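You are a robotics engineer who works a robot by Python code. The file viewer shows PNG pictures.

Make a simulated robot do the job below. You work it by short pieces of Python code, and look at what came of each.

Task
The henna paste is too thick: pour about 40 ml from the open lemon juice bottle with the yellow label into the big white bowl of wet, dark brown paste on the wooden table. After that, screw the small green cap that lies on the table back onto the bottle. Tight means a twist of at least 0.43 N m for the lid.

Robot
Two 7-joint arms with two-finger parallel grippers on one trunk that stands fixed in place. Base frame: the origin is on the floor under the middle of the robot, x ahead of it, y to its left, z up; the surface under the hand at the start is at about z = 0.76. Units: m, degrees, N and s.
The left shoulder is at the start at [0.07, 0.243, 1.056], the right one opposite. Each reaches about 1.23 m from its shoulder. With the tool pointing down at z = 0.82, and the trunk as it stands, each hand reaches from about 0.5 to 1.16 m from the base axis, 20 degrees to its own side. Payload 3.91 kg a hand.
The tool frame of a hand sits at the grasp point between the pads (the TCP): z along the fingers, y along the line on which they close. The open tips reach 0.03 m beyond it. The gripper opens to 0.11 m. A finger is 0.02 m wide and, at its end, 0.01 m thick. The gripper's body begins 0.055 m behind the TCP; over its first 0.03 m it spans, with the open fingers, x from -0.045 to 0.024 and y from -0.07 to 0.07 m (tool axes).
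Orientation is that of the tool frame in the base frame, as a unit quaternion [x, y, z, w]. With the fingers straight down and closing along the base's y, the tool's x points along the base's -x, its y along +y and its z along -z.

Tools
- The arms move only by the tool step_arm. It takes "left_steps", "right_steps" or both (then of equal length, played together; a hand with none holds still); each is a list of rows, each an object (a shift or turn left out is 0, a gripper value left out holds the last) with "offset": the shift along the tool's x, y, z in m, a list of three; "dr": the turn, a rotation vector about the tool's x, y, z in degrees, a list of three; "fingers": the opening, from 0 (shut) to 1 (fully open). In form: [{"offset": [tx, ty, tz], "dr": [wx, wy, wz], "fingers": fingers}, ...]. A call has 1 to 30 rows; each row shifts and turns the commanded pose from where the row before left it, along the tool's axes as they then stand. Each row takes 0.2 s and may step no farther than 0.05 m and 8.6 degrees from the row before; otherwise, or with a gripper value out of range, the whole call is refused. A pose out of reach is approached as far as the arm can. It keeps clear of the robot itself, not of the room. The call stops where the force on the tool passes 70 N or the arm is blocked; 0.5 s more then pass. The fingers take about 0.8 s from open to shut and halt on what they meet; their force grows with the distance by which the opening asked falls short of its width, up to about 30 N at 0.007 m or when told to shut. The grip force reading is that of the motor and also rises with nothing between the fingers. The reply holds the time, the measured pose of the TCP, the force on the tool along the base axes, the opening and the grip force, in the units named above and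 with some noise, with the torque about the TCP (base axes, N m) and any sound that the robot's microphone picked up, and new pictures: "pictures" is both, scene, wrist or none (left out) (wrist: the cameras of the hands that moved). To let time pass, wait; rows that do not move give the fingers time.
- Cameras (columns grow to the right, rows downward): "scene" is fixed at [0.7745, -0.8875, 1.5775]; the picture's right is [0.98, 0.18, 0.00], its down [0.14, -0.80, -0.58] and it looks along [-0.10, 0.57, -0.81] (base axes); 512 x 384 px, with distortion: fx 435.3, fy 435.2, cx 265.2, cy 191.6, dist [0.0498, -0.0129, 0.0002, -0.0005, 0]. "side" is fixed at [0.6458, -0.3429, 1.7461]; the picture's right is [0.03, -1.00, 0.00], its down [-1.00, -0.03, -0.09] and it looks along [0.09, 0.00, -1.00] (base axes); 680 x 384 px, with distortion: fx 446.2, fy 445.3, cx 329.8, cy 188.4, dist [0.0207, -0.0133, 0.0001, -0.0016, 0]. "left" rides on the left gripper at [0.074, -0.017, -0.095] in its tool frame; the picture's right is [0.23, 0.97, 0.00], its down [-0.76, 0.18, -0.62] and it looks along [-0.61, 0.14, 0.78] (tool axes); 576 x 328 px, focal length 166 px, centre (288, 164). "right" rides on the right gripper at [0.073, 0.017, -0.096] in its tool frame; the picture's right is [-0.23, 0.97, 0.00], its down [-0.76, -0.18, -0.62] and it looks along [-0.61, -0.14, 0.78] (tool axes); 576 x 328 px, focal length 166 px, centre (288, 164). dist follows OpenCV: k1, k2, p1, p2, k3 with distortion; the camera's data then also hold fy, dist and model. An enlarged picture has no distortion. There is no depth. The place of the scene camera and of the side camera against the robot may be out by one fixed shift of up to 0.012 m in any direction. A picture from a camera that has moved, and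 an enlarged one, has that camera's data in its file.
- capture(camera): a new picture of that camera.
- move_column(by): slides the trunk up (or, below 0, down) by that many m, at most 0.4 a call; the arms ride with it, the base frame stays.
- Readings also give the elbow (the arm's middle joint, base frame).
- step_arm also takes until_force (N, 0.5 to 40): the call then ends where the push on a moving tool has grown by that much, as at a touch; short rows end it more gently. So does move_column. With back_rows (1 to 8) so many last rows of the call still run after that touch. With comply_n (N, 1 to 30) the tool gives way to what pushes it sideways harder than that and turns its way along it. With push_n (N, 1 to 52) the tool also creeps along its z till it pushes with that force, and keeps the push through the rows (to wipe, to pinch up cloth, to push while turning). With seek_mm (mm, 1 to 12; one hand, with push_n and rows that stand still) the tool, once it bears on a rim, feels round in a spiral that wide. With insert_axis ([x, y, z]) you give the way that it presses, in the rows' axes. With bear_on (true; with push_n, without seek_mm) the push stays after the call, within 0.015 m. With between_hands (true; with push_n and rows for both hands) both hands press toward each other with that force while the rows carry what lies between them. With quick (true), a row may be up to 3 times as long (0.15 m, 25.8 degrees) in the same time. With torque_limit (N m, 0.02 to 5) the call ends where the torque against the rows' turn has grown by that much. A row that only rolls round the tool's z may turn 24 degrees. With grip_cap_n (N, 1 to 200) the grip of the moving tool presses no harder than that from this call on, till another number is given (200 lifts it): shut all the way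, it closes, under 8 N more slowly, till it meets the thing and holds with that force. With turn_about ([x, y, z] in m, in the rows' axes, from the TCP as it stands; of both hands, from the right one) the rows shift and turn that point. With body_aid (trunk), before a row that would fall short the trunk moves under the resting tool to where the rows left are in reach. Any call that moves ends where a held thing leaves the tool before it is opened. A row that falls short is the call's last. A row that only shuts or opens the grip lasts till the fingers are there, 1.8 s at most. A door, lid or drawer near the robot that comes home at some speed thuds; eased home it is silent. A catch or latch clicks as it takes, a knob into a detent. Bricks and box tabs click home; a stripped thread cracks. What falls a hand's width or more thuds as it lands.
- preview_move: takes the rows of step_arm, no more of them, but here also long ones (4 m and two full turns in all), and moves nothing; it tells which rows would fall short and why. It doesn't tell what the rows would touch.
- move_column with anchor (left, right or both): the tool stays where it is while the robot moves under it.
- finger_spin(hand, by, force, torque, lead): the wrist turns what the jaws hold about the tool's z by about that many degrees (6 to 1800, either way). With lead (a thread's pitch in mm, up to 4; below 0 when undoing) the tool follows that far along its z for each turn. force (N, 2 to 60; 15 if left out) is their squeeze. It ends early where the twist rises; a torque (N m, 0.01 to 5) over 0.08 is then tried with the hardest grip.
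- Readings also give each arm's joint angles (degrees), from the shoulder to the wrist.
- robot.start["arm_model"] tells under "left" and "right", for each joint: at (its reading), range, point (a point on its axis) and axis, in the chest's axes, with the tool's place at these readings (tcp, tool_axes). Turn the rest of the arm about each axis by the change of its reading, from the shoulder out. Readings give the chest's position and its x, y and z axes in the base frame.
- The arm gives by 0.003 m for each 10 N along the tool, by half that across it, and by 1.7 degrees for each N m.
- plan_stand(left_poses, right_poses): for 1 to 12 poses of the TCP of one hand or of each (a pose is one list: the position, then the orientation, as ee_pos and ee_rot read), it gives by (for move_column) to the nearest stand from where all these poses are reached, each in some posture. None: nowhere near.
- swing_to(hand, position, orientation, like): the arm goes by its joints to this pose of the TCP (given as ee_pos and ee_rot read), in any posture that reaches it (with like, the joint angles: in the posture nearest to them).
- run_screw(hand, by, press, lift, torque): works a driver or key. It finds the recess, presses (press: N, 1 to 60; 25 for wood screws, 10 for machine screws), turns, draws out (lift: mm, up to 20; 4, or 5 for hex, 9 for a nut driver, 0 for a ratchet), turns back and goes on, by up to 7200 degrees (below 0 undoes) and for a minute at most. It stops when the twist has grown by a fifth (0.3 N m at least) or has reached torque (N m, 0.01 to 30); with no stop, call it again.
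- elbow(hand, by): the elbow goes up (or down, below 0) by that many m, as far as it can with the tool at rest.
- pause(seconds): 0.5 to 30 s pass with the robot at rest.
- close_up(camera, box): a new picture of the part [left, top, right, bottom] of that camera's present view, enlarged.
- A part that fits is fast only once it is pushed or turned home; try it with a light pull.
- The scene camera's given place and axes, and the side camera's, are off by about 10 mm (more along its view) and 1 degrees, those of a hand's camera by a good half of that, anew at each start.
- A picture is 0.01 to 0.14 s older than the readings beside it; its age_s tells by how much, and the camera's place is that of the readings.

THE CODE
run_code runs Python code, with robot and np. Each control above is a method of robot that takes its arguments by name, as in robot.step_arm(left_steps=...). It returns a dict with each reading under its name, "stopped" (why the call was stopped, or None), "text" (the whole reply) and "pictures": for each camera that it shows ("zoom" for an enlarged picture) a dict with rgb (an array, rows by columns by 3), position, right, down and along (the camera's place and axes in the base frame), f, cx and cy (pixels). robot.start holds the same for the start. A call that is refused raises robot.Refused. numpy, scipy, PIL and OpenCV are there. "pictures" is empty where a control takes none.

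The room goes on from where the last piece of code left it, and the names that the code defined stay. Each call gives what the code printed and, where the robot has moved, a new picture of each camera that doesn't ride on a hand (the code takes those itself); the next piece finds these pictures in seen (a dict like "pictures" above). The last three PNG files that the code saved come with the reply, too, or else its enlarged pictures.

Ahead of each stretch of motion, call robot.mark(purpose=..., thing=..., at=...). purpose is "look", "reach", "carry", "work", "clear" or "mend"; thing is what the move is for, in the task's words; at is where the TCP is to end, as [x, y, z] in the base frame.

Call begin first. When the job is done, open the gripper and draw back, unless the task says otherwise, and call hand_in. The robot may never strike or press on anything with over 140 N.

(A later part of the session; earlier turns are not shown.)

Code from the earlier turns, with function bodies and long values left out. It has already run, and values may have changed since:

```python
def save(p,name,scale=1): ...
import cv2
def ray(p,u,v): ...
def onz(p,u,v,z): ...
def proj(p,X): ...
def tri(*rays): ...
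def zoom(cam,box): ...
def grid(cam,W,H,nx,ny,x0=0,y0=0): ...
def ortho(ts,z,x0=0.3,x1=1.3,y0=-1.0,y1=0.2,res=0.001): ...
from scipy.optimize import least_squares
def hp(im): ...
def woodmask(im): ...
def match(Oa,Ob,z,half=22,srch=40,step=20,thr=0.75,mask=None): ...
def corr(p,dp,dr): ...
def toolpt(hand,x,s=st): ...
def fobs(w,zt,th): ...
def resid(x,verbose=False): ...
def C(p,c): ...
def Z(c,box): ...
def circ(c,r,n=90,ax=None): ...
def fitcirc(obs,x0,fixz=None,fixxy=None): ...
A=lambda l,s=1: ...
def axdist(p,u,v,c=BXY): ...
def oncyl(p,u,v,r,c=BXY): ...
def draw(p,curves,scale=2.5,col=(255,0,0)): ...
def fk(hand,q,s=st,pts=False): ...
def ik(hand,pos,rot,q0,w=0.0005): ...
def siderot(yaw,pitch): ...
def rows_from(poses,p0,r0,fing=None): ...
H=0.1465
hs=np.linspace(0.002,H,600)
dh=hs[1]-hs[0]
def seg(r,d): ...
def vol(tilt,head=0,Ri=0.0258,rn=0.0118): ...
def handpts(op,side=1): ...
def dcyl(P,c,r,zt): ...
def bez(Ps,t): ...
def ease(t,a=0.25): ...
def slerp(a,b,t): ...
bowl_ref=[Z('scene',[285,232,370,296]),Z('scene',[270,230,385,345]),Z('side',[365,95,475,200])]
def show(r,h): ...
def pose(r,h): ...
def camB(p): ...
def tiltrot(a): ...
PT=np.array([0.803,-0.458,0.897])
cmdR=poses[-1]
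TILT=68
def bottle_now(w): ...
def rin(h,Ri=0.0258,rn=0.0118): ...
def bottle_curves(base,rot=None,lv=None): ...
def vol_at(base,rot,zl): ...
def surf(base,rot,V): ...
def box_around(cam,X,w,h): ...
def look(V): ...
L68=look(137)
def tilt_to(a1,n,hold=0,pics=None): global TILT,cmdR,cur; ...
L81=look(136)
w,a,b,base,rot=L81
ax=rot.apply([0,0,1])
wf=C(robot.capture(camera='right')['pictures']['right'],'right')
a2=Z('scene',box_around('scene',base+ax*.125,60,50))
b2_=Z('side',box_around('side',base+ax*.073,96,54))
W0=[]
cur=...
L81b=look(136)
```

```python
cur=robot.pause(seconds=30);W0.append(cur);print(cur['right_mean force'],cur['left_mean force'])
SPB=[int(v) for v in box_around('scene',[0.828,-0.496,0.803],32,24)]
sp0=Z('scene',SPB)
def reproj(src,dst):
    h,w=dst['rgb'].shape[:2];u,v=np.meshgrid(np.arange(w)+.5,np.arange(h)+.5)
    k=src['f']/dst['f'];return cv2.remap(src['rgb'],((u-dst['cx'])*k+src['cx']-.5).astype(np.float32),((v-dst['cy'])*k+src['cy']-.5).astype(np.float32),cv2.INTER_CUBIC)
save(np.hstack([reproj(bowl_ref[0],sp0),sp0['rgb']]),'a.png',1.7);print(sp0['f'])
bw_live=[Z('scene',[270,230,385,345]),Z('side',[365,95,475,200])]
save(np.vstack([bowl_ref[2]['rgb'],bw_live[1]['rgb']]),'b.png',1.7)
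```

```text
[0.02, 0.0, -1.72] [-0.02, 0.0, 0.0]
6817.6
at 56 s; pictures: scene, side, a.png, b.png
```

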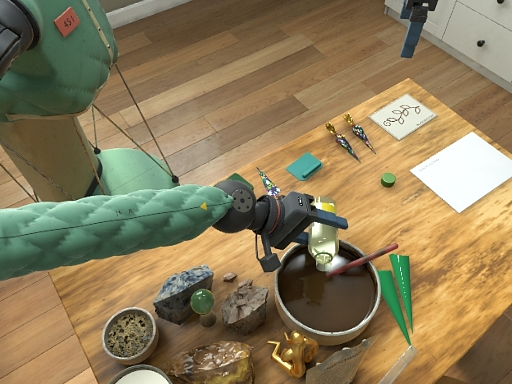

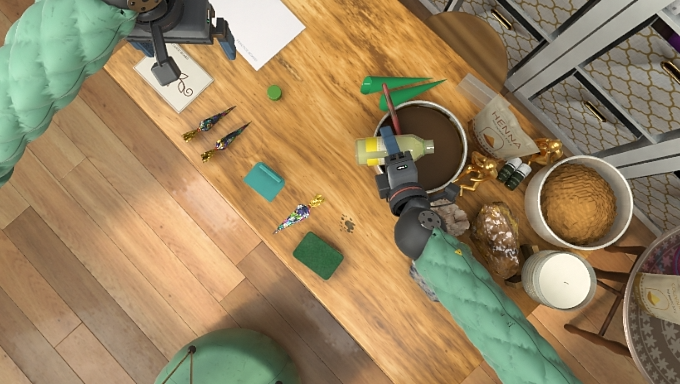

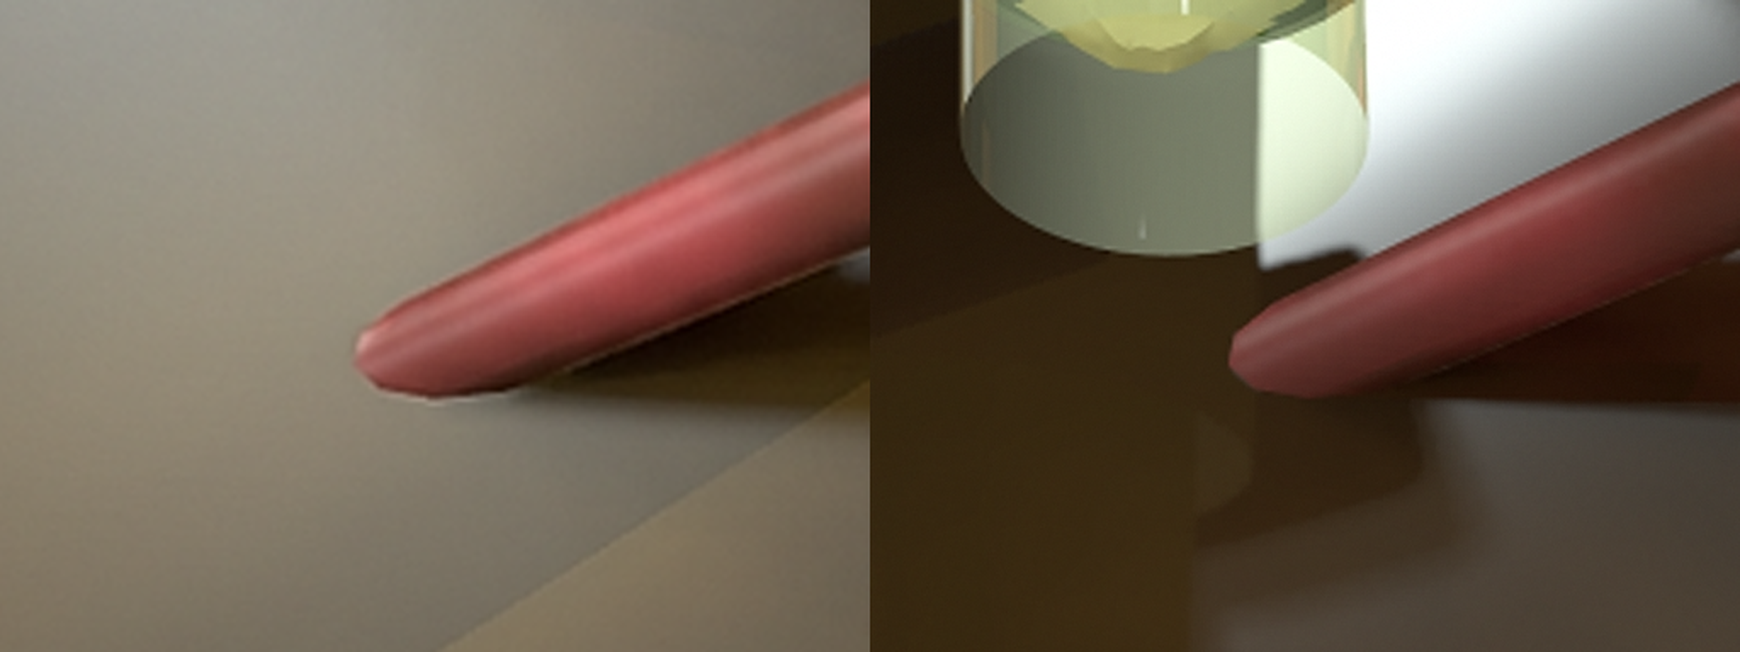

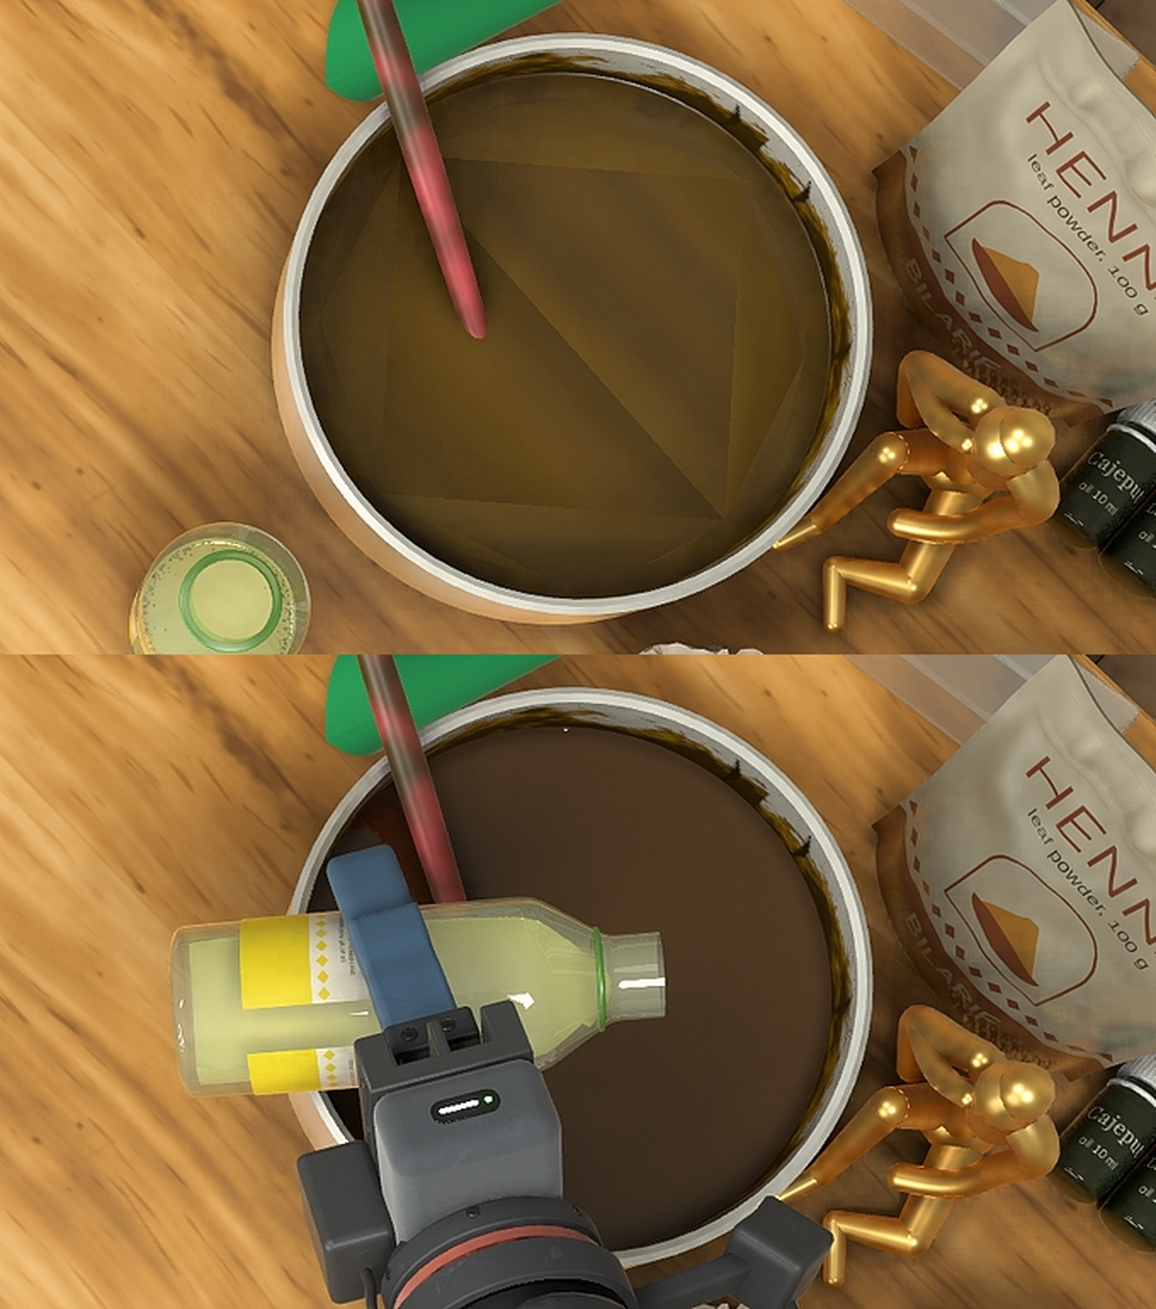

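```python
from scipy.ndimage import map_coordinates
sdir=np.array([0.9421,-0.4457,0.8617])-np.array([0.8239,-0.4979,0.7960]);X0=np.array([0.8239,-0.4979,0.8012])
duv=(proj(sp0,X0+sdir/sdir[2]*.001)-proj(sp0,X0))[0];print('px per mm',duv)
def gauge(im):
    im=im.astype(float);red=im[...,0]-im[...,1]
    e=duv/np.linalg.norm(duv);n=np.array([-e[1],e[0]]);c=np.array([358/1.7,365/1.7]);s=np.arange(-25,70,.25);out=[]
    for o in(-4,-2,0,2,4):
        P=c+o*n+s[:,None]*e;v=map_coordinates(red,[P[:,1],P[:,0]],order=1)
        lo=np.median(v[:50]);k=np.argmax(v>(lo+np.median(v[-60:]))/2);hi=np.median(v[k+20:k+50]);lo=np.median(v[max(0,k-50):k-20]);k0=max(0,k-20);out.append(s[k0+np.argmax(v[k0:]>(lo+hi)/2)])
    return np.mean(out)/np.linalg.norm(duv)
g00=gauge(reproj(bowl_ref[0],sp0));g0=gauge(sp0['rgb']);print(g00,g0,gauge(reproj(L68[1],sp0)),gauge(reproj(L81[1],sp0)),gauge(reproj(L81b[1],sp0)))
print('paste radius',fitcirc([(bowl_ref[2],A([(570,72),(700,108),(790,198),(830,335),(800,455),(450,100)],1.7))],[.825,-.526,.801,.09],fixz=.801))
tilt_to(84,8,hold=3,pics='both')
save(np.vstack([np.pad(cur['pictures']['scene']['rgb'],((0,0),(0,64),(0,0))),cur['pictures']['right']['rgb']]),'d.png',2)
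a=Z('scene',box_around('scene',[0.815,-0.53,.85],100,90));save(a,'b.png',2)
sp1=Z('scene',SPB);print(gauge(sp1['rgb']));save(np.hstack([sp0['rgb'],sp1['rgb']]),'a.png',1.7)
```

```text
px per mm [15.835  -7.0267]
-0.04329255258448438 0.07215425430747398 -0.014430850861494794 0.13564999809805106 0.13564999809805106
paste radius (array([ 0.8275, -0.5294,  0.801 ,  0.0893]), np.float64(0.0003817759766804041))
stopped None t 58.4
  right ee_pos [0.8015, -0.4572, 0.8985]
  right ee_rot [0.692, -0.523, 0.295, -0.401]
  right wrist_force [-0.2, 0.5, -1.1]
  right moment [-0.04, -0.01, -0.02]
  right opening 0.053
  right grasp_force 17.6
  right joint angles [-44.1, 110.1, 29.0, 115.1, 36.5, -19.9, -21.3]
  right elbow [0.2352, -0.7456, 1.1774]
1.9799127381970856
at 60 s; pictures: scene, side, d.png, b.png, a.png
```

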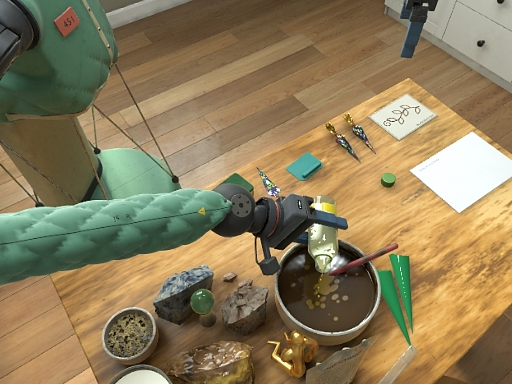

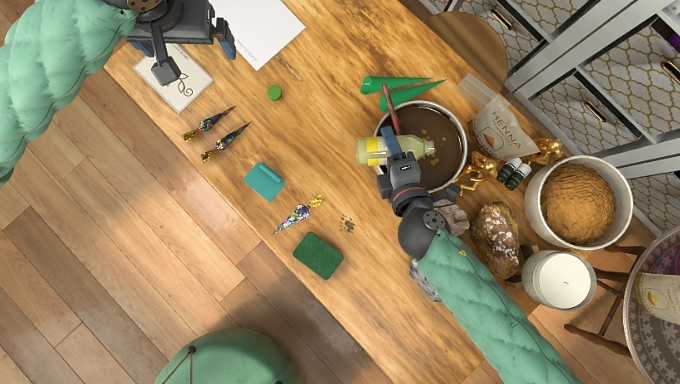

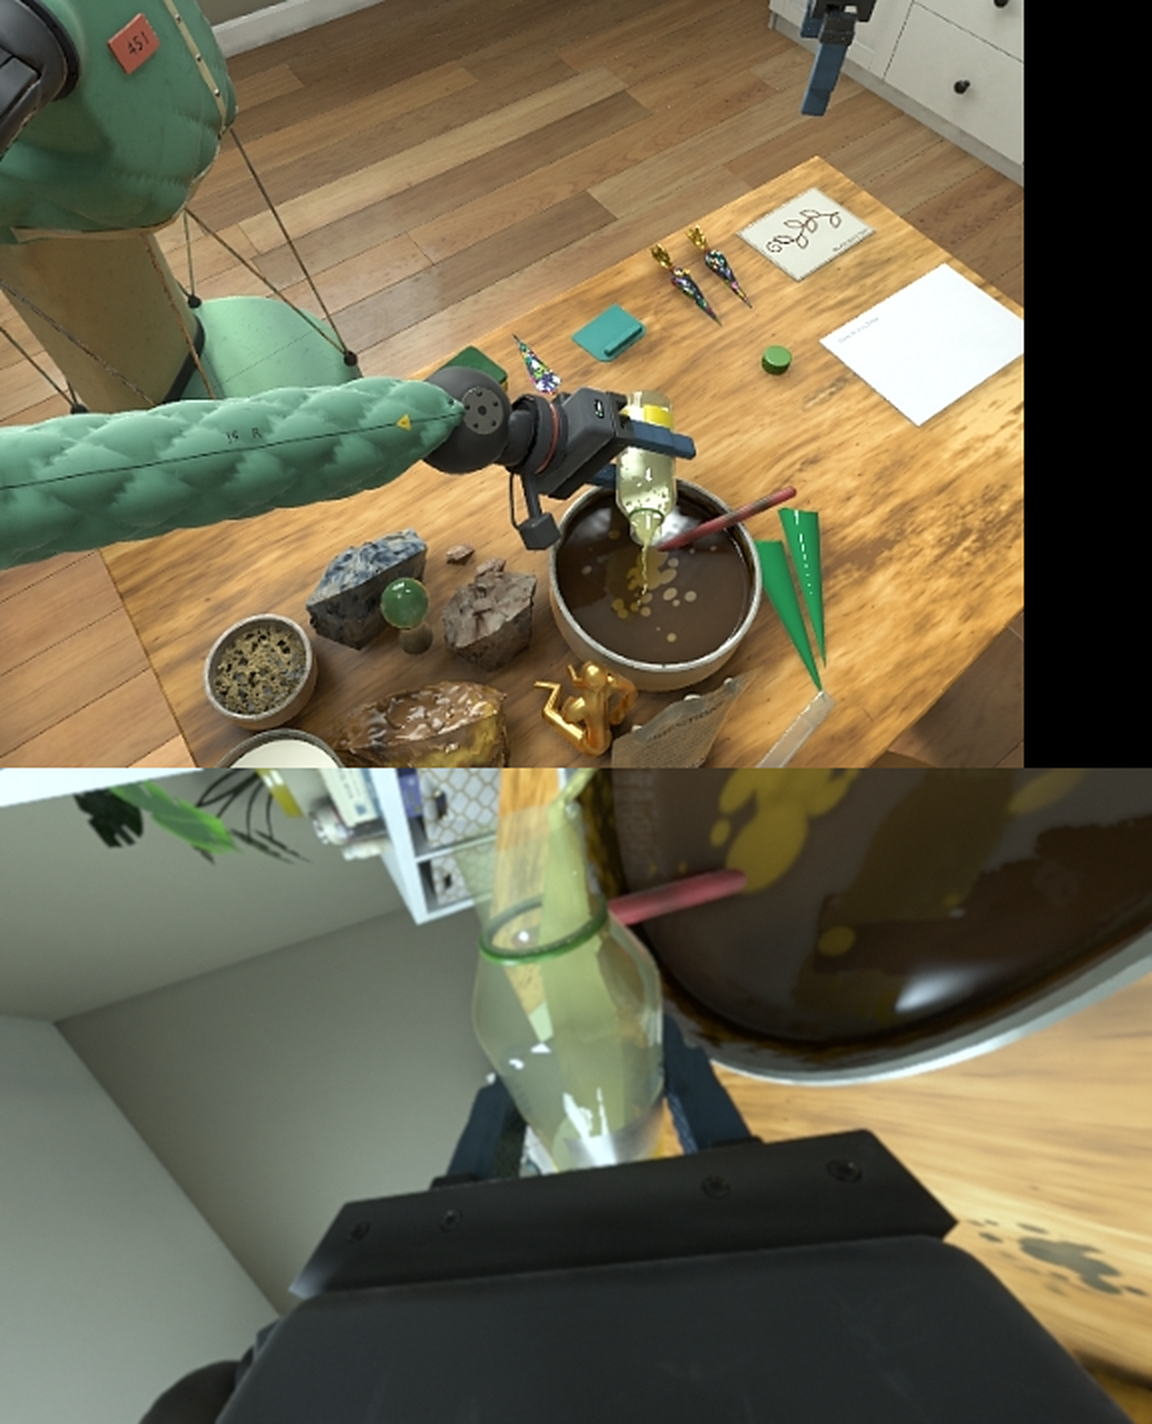

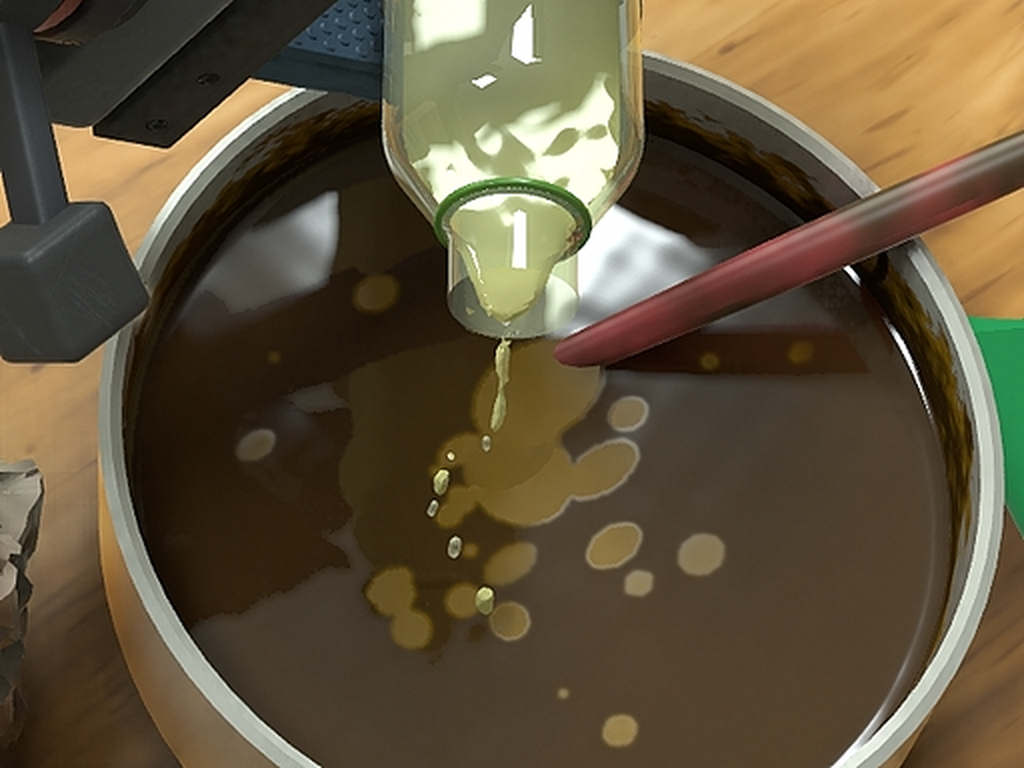

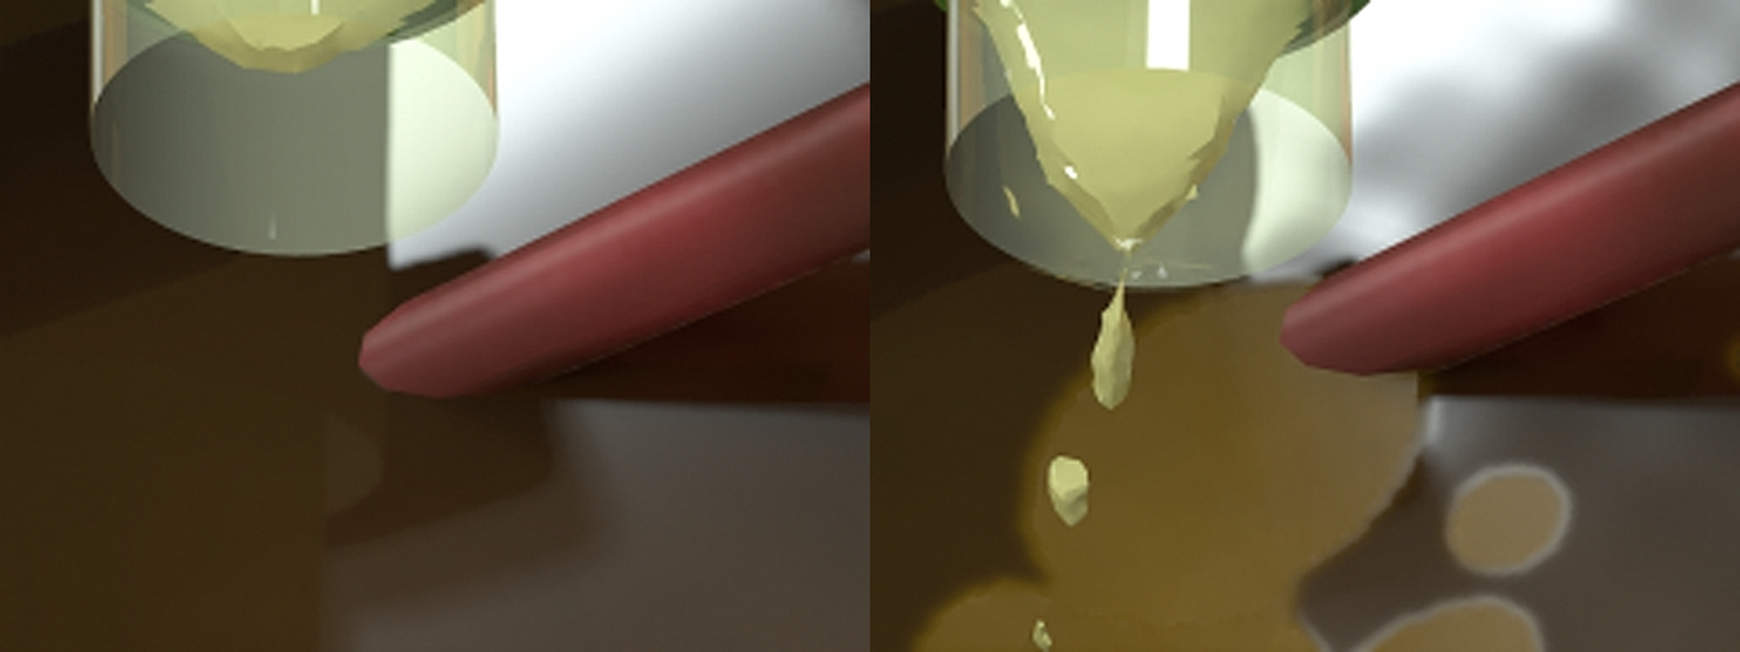

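```python
cur=robot.pause(seconds=4);print(cur['right_mean force'],cur['time_s']);W1=[cur]
L84=look(112)
```

```text
[0.02, 0.03, -1.57] 67.8
tilt 84.11 level 0.8956 lip 0.8943 hold 103.9
at 69 s; pictures: scene, side, a.png, b.png, c.png
```

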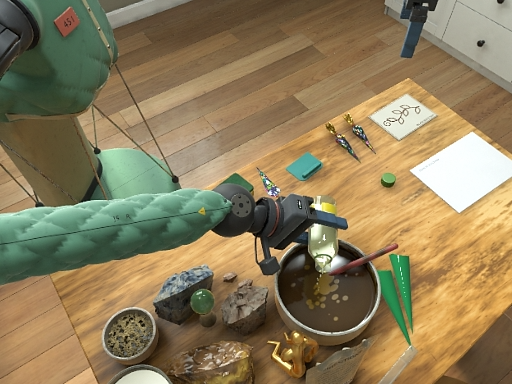

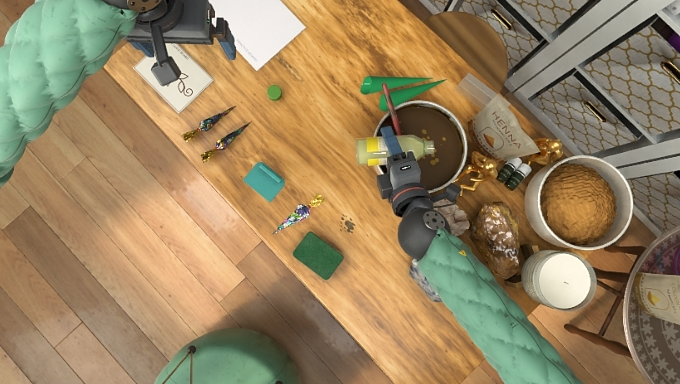

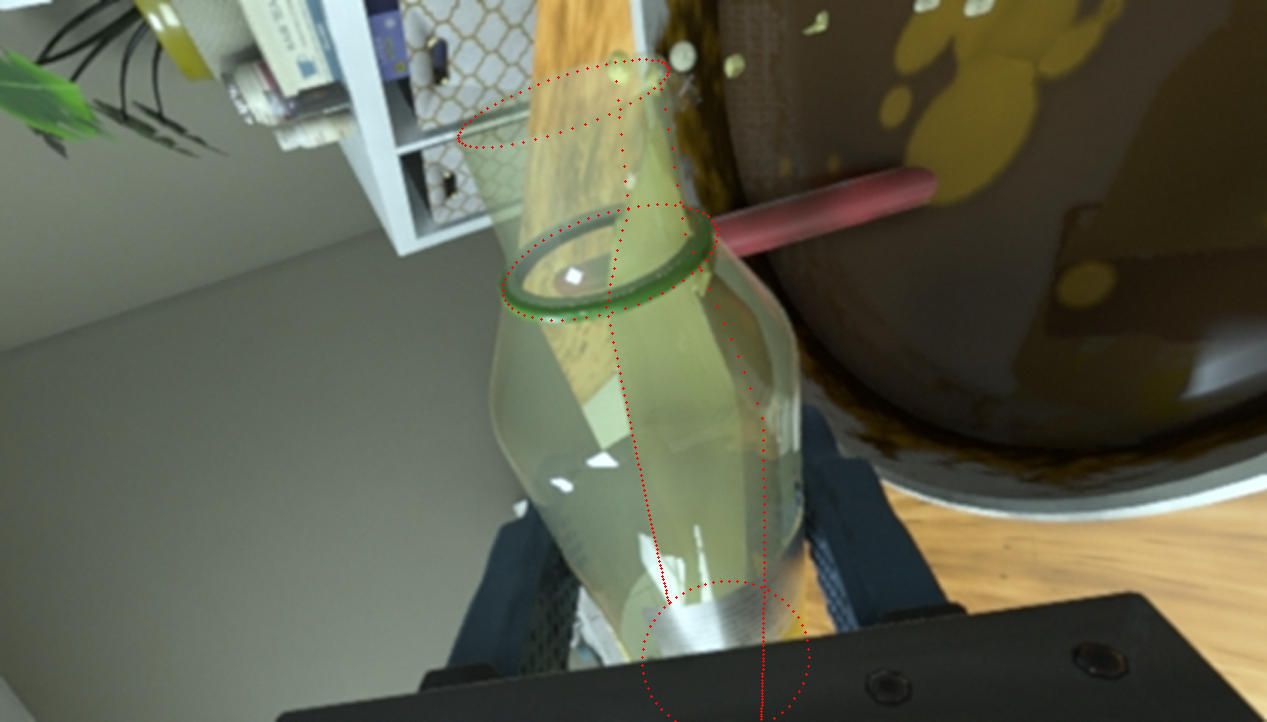

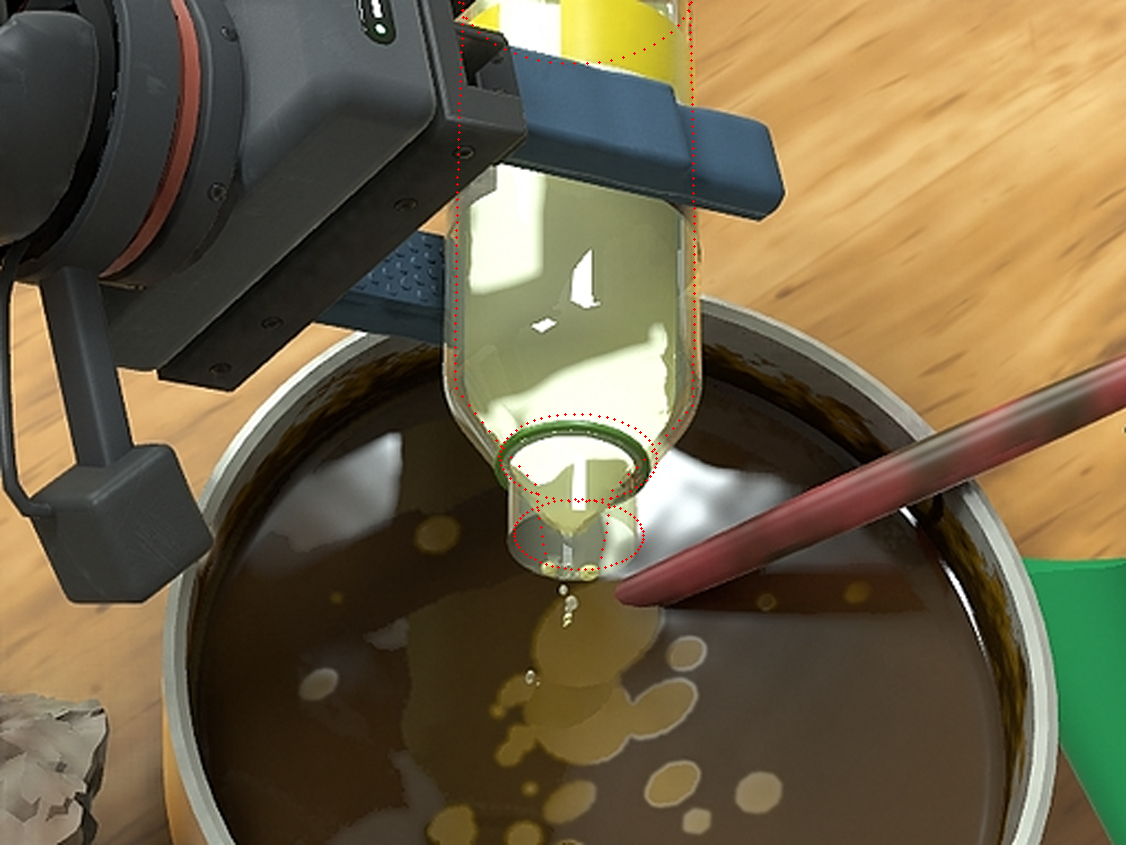

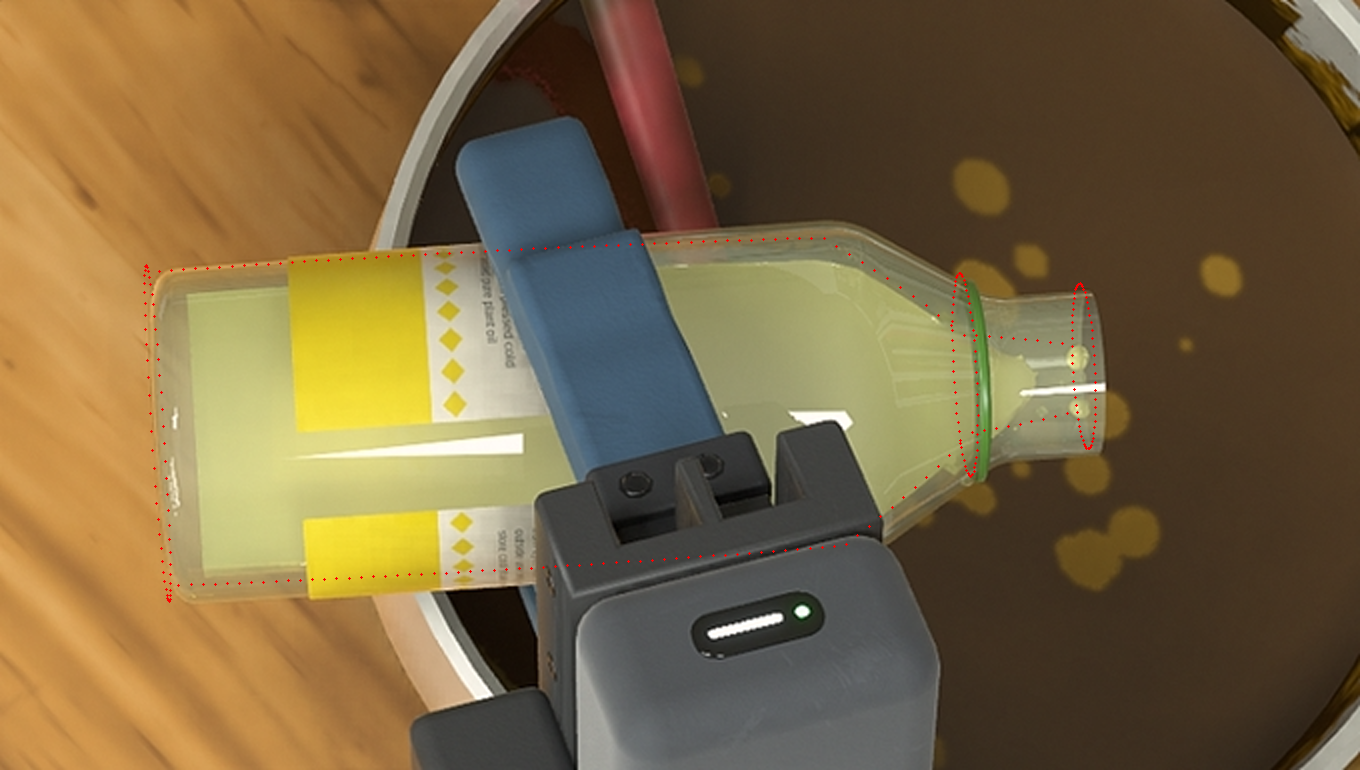

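```python
cur=robot.pause(seconds=30);print(cur['right_mean force'],cur['left_mean force'],cur['time_s']);W1.append(cur)
L84b=look(106)
sp2=Z('scene',SPB);print(gauge(sp2['rgb']))
```

```text
[0.0, -0.02, -1.46] [0.03, -0.01, 0.05] 101.1
tilt 84.11 level 0.8946 lip 0.8943 hold 103.9
1.9770265680247867
at 101 s; pictures: scene, side, a.png, b.png, c.png
```

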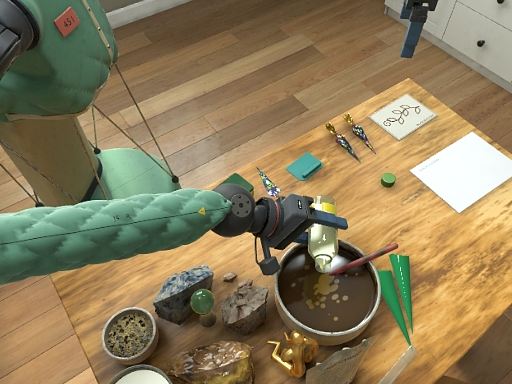

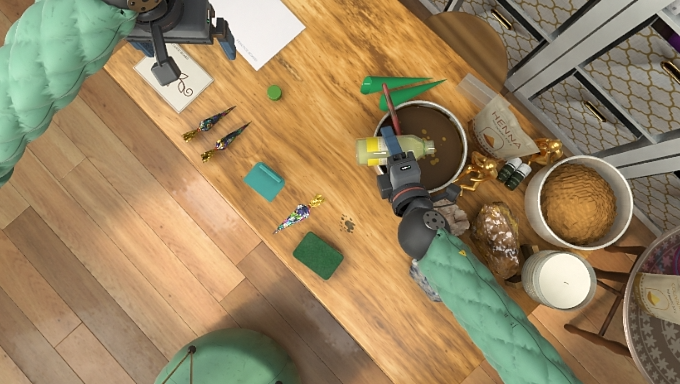

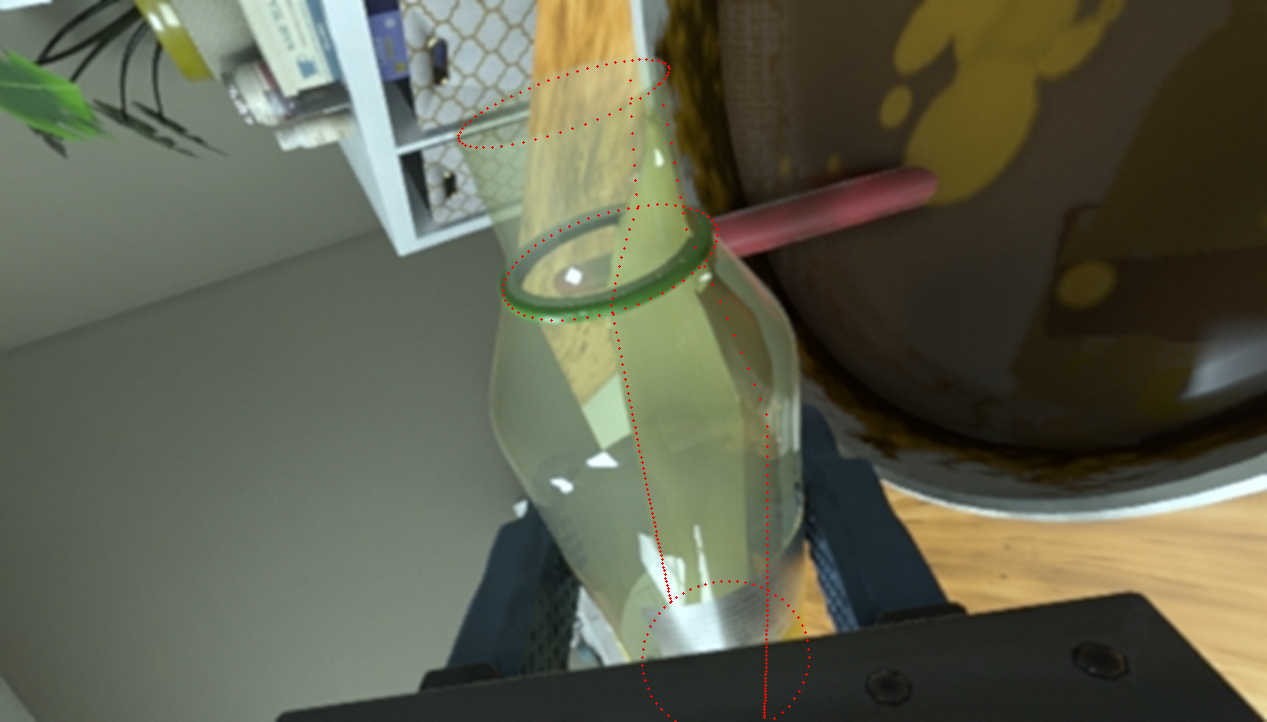

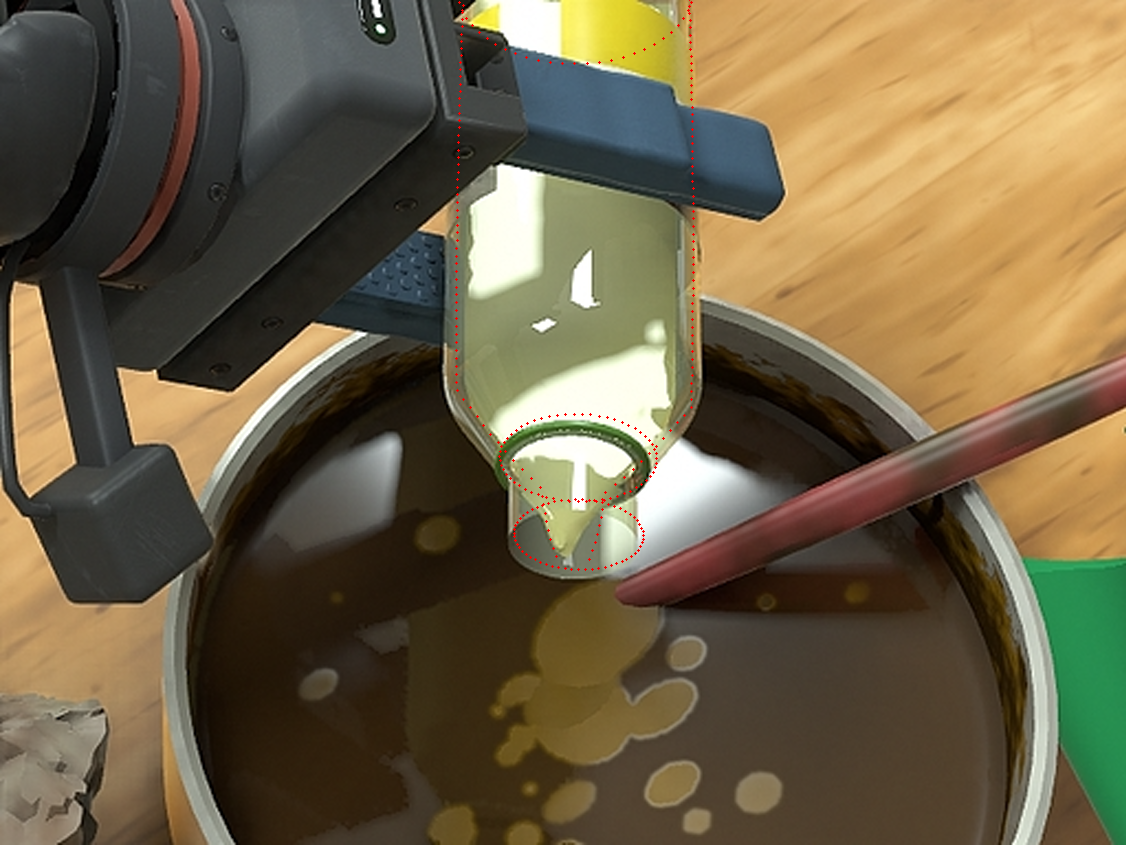

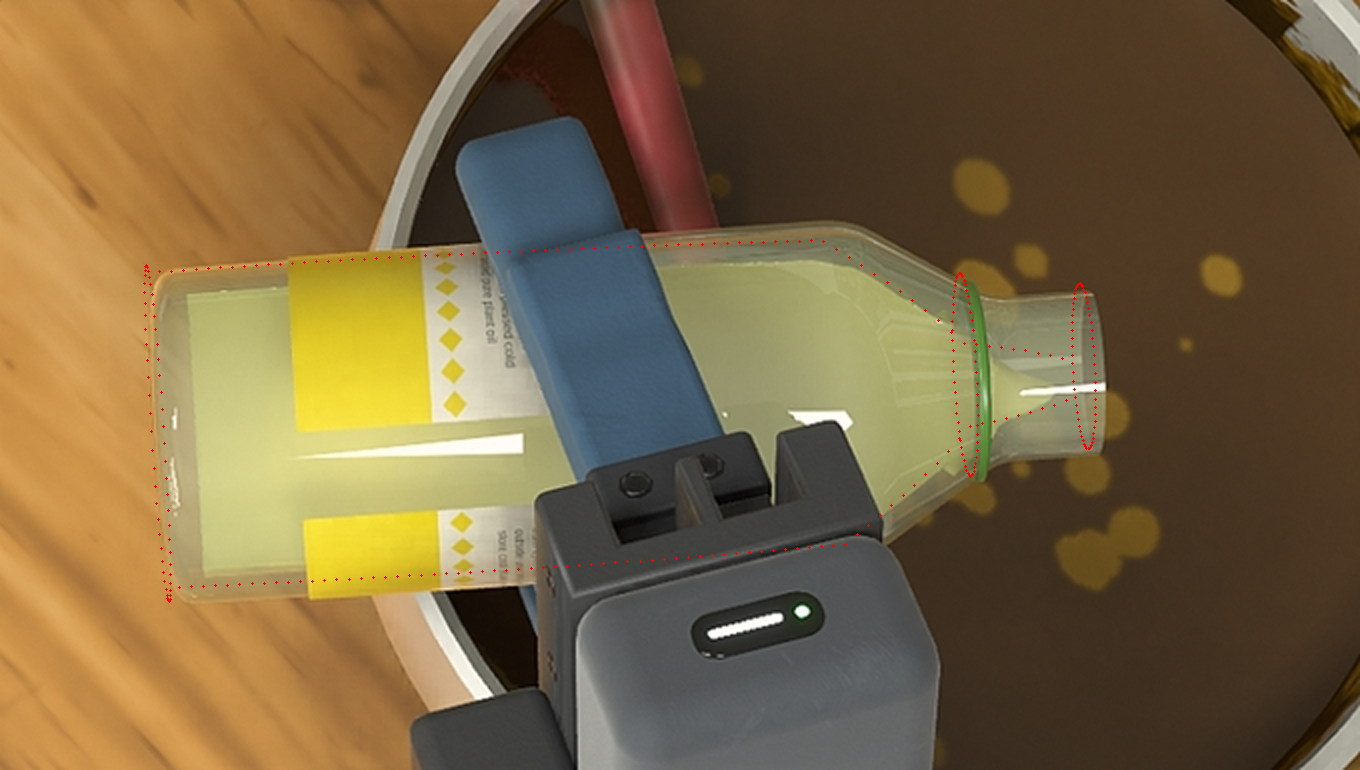

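```python
wA=L81b[0];wB=L84b[0]
crop=lambda p:cv2.resize(p['rgb'][60:310,215:375],None,fx=5,fy=5,interpolation=cv2.INTER_CUBIC)
save(np.hstack([crop(wA),crop(wB)]),'a.png')
wB2=Z('right',[240,50,340,210]);save(wB2,'b.png',2.5)
```

```text
at 101 s; pictures: a.png, b.png
```

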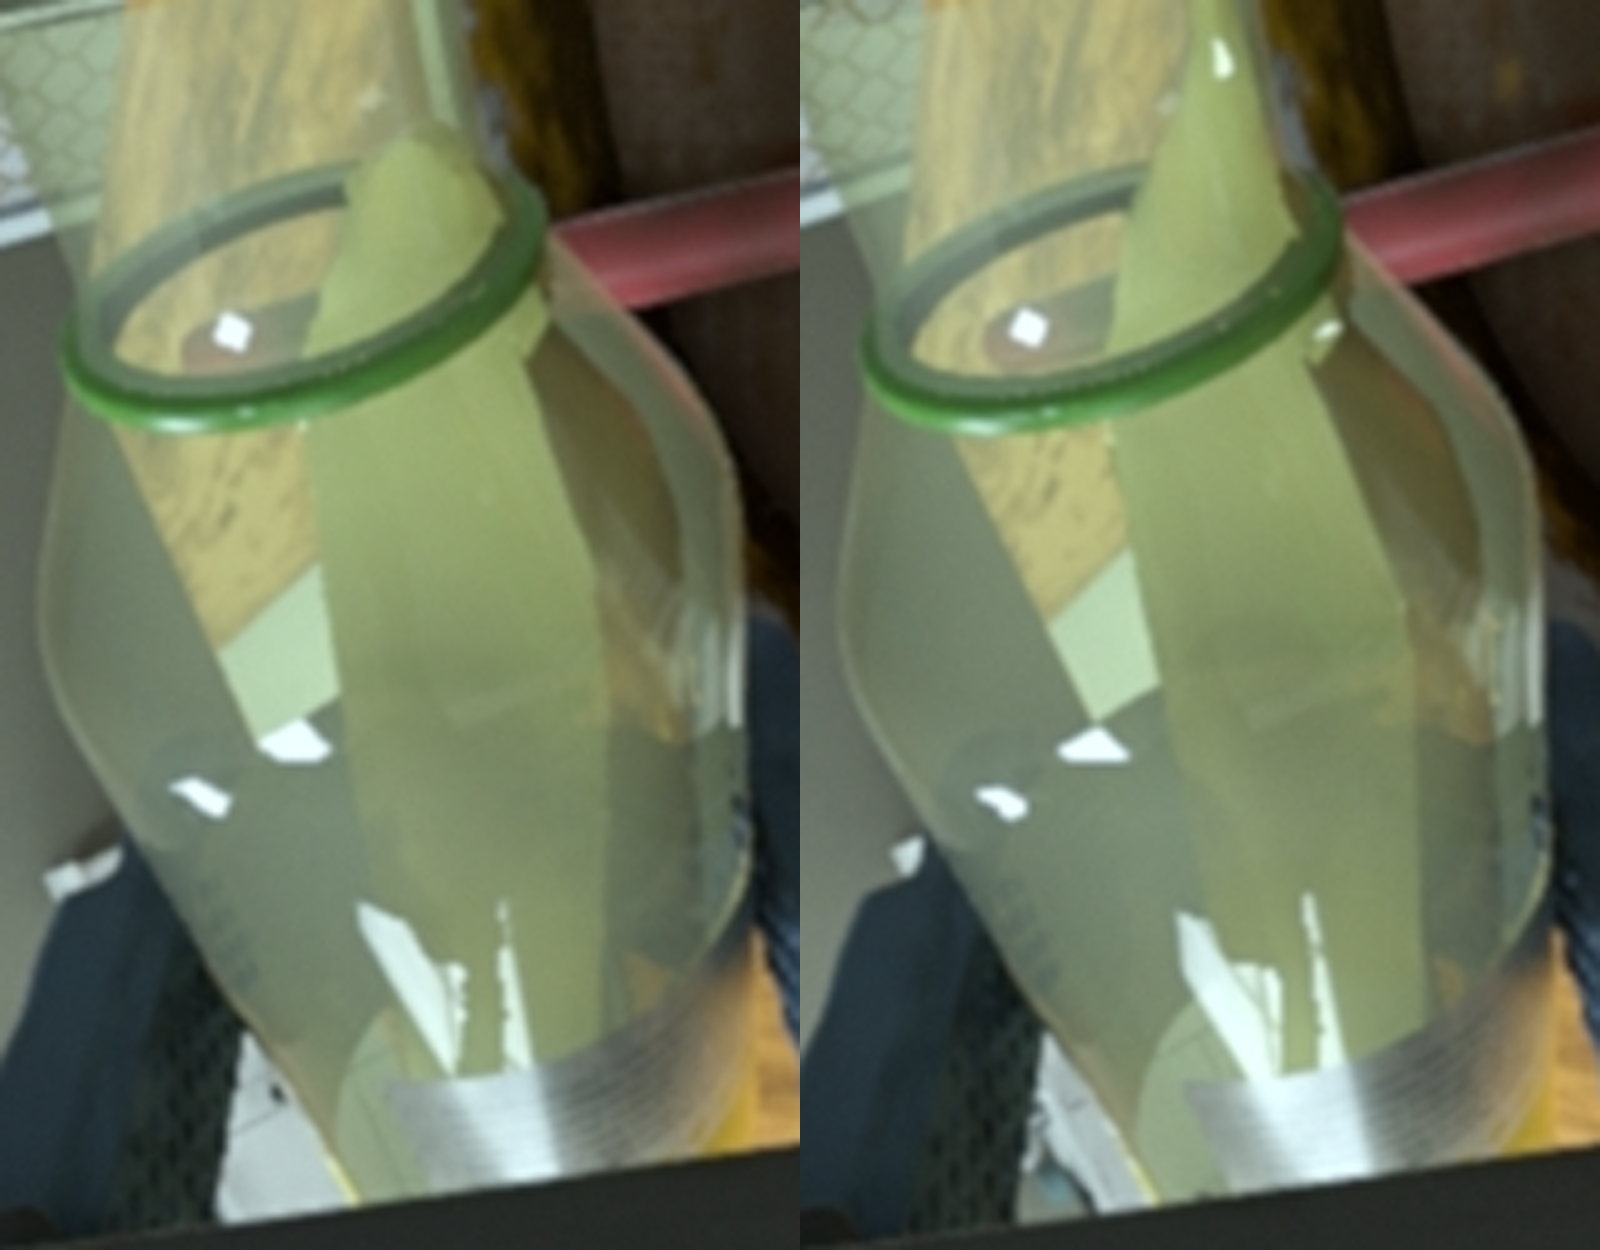

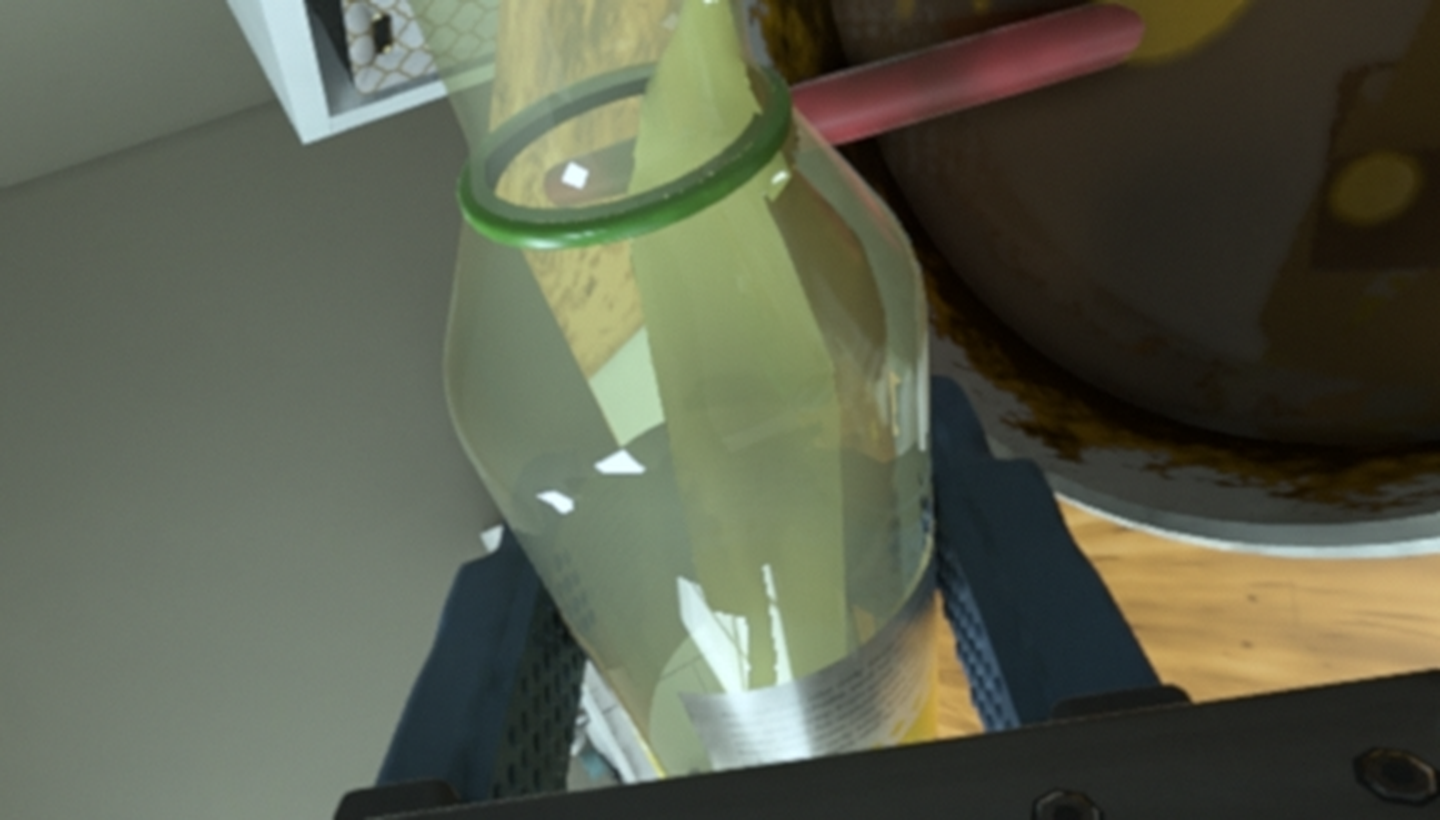

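```python
def fitlevel(w,far,near,fixR=None):
    base,rot=bottle_now(w);pts=[(215+u/5,60+v/5) for u,v in far+near]
    def f(x):
        Q=rot.inv().apply(np.array([onz(w,u,v,x[0]) for u,v in pts])-base);return np.hypot(Q[:,0],Q[:,1])-(fixR or x[1])
    s=least_squares(f,[.897,.024]);zl,Rr=s.x
    Q=rot.inv().apply(np.array([onz(w,u,v,zl) for u,v in pts])-base)
    ax=rot.apply([0,0,1]);sn=np.sqrt(1-ax[2]**2);d=(base[2]+hs*ax[2]-zl)/sn
    v23=(seg(rin(hs,.023,.010),d)*(hs>.005)).sum()*dh*1e6
    zlip=base[2]+H*ax[2]-.0118*sn
    print('level %.4f head %.4f R %.4f V25.8 %.1f V23 %.1f'%(zl,zl-zlip,Rr,vol_at(base,rot,zl),v23),'h',Q[:,2],s.fun*1000)
fitlevel(wA,[(333,650),(360,860)],[(608,720),(607,850),(603,1000)])
fitlevel(wB,[(352,650),(395,860)],[(617,720),(620,850),(624,1000)])
```

```text
level 0.9010 head 0.0011 R 0.0231 V25.8 143.1 V23 110.7 h [0.0847 0.054  0.1026 0.0908 0.0735] [-1.1613  1.2136 -0.201  -0.0169  0.1655]
level 0.8972 head 0.0029 R 0.0227 V25.8 122.2 V23 93.0 h [0.0831 0.0516 0.102  0.0892 0.0704] [-0.2874  0.2889  0.1521 -0.0422 -0.1113]
at 101 s; pictures: none, as the robot has not moved
```

```python
tilt_to(86.1,5)
cur=robot.pause(seconds=10);print(cur['right_mean force'],cur['time_s']);W2=[cur]
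L86=look(103)
wC=L86[0];save(np.hstack([crop(wB),crop(wC)]),'a.png')
```

```text
stopped None t 102.5
  right ee_pos [0.8016, -0.4567, 0.8981]
  right ee_rot [0.687, -0.529, 0.285, -0.409]
  right wrist_force [-0.2, 0.4, -1.4]
  right moment [-0.03, -0.03, -0.02]
  right opening 0.053
  right grasp_force 17.3
  right joint angles [-44.0, 110.1, 28.8, 114.8, 37.6, -18.6, -20.8]
  right elbow [0.2338, -0.7438, 1.1818]
[-0.03, -0.04, -1.39] 112.7
tilt 85.94 level 0.8942 lip 0.8917 hold 87.2
at 113 s; pictures: scene, side, b.png, c.png, a.png
```

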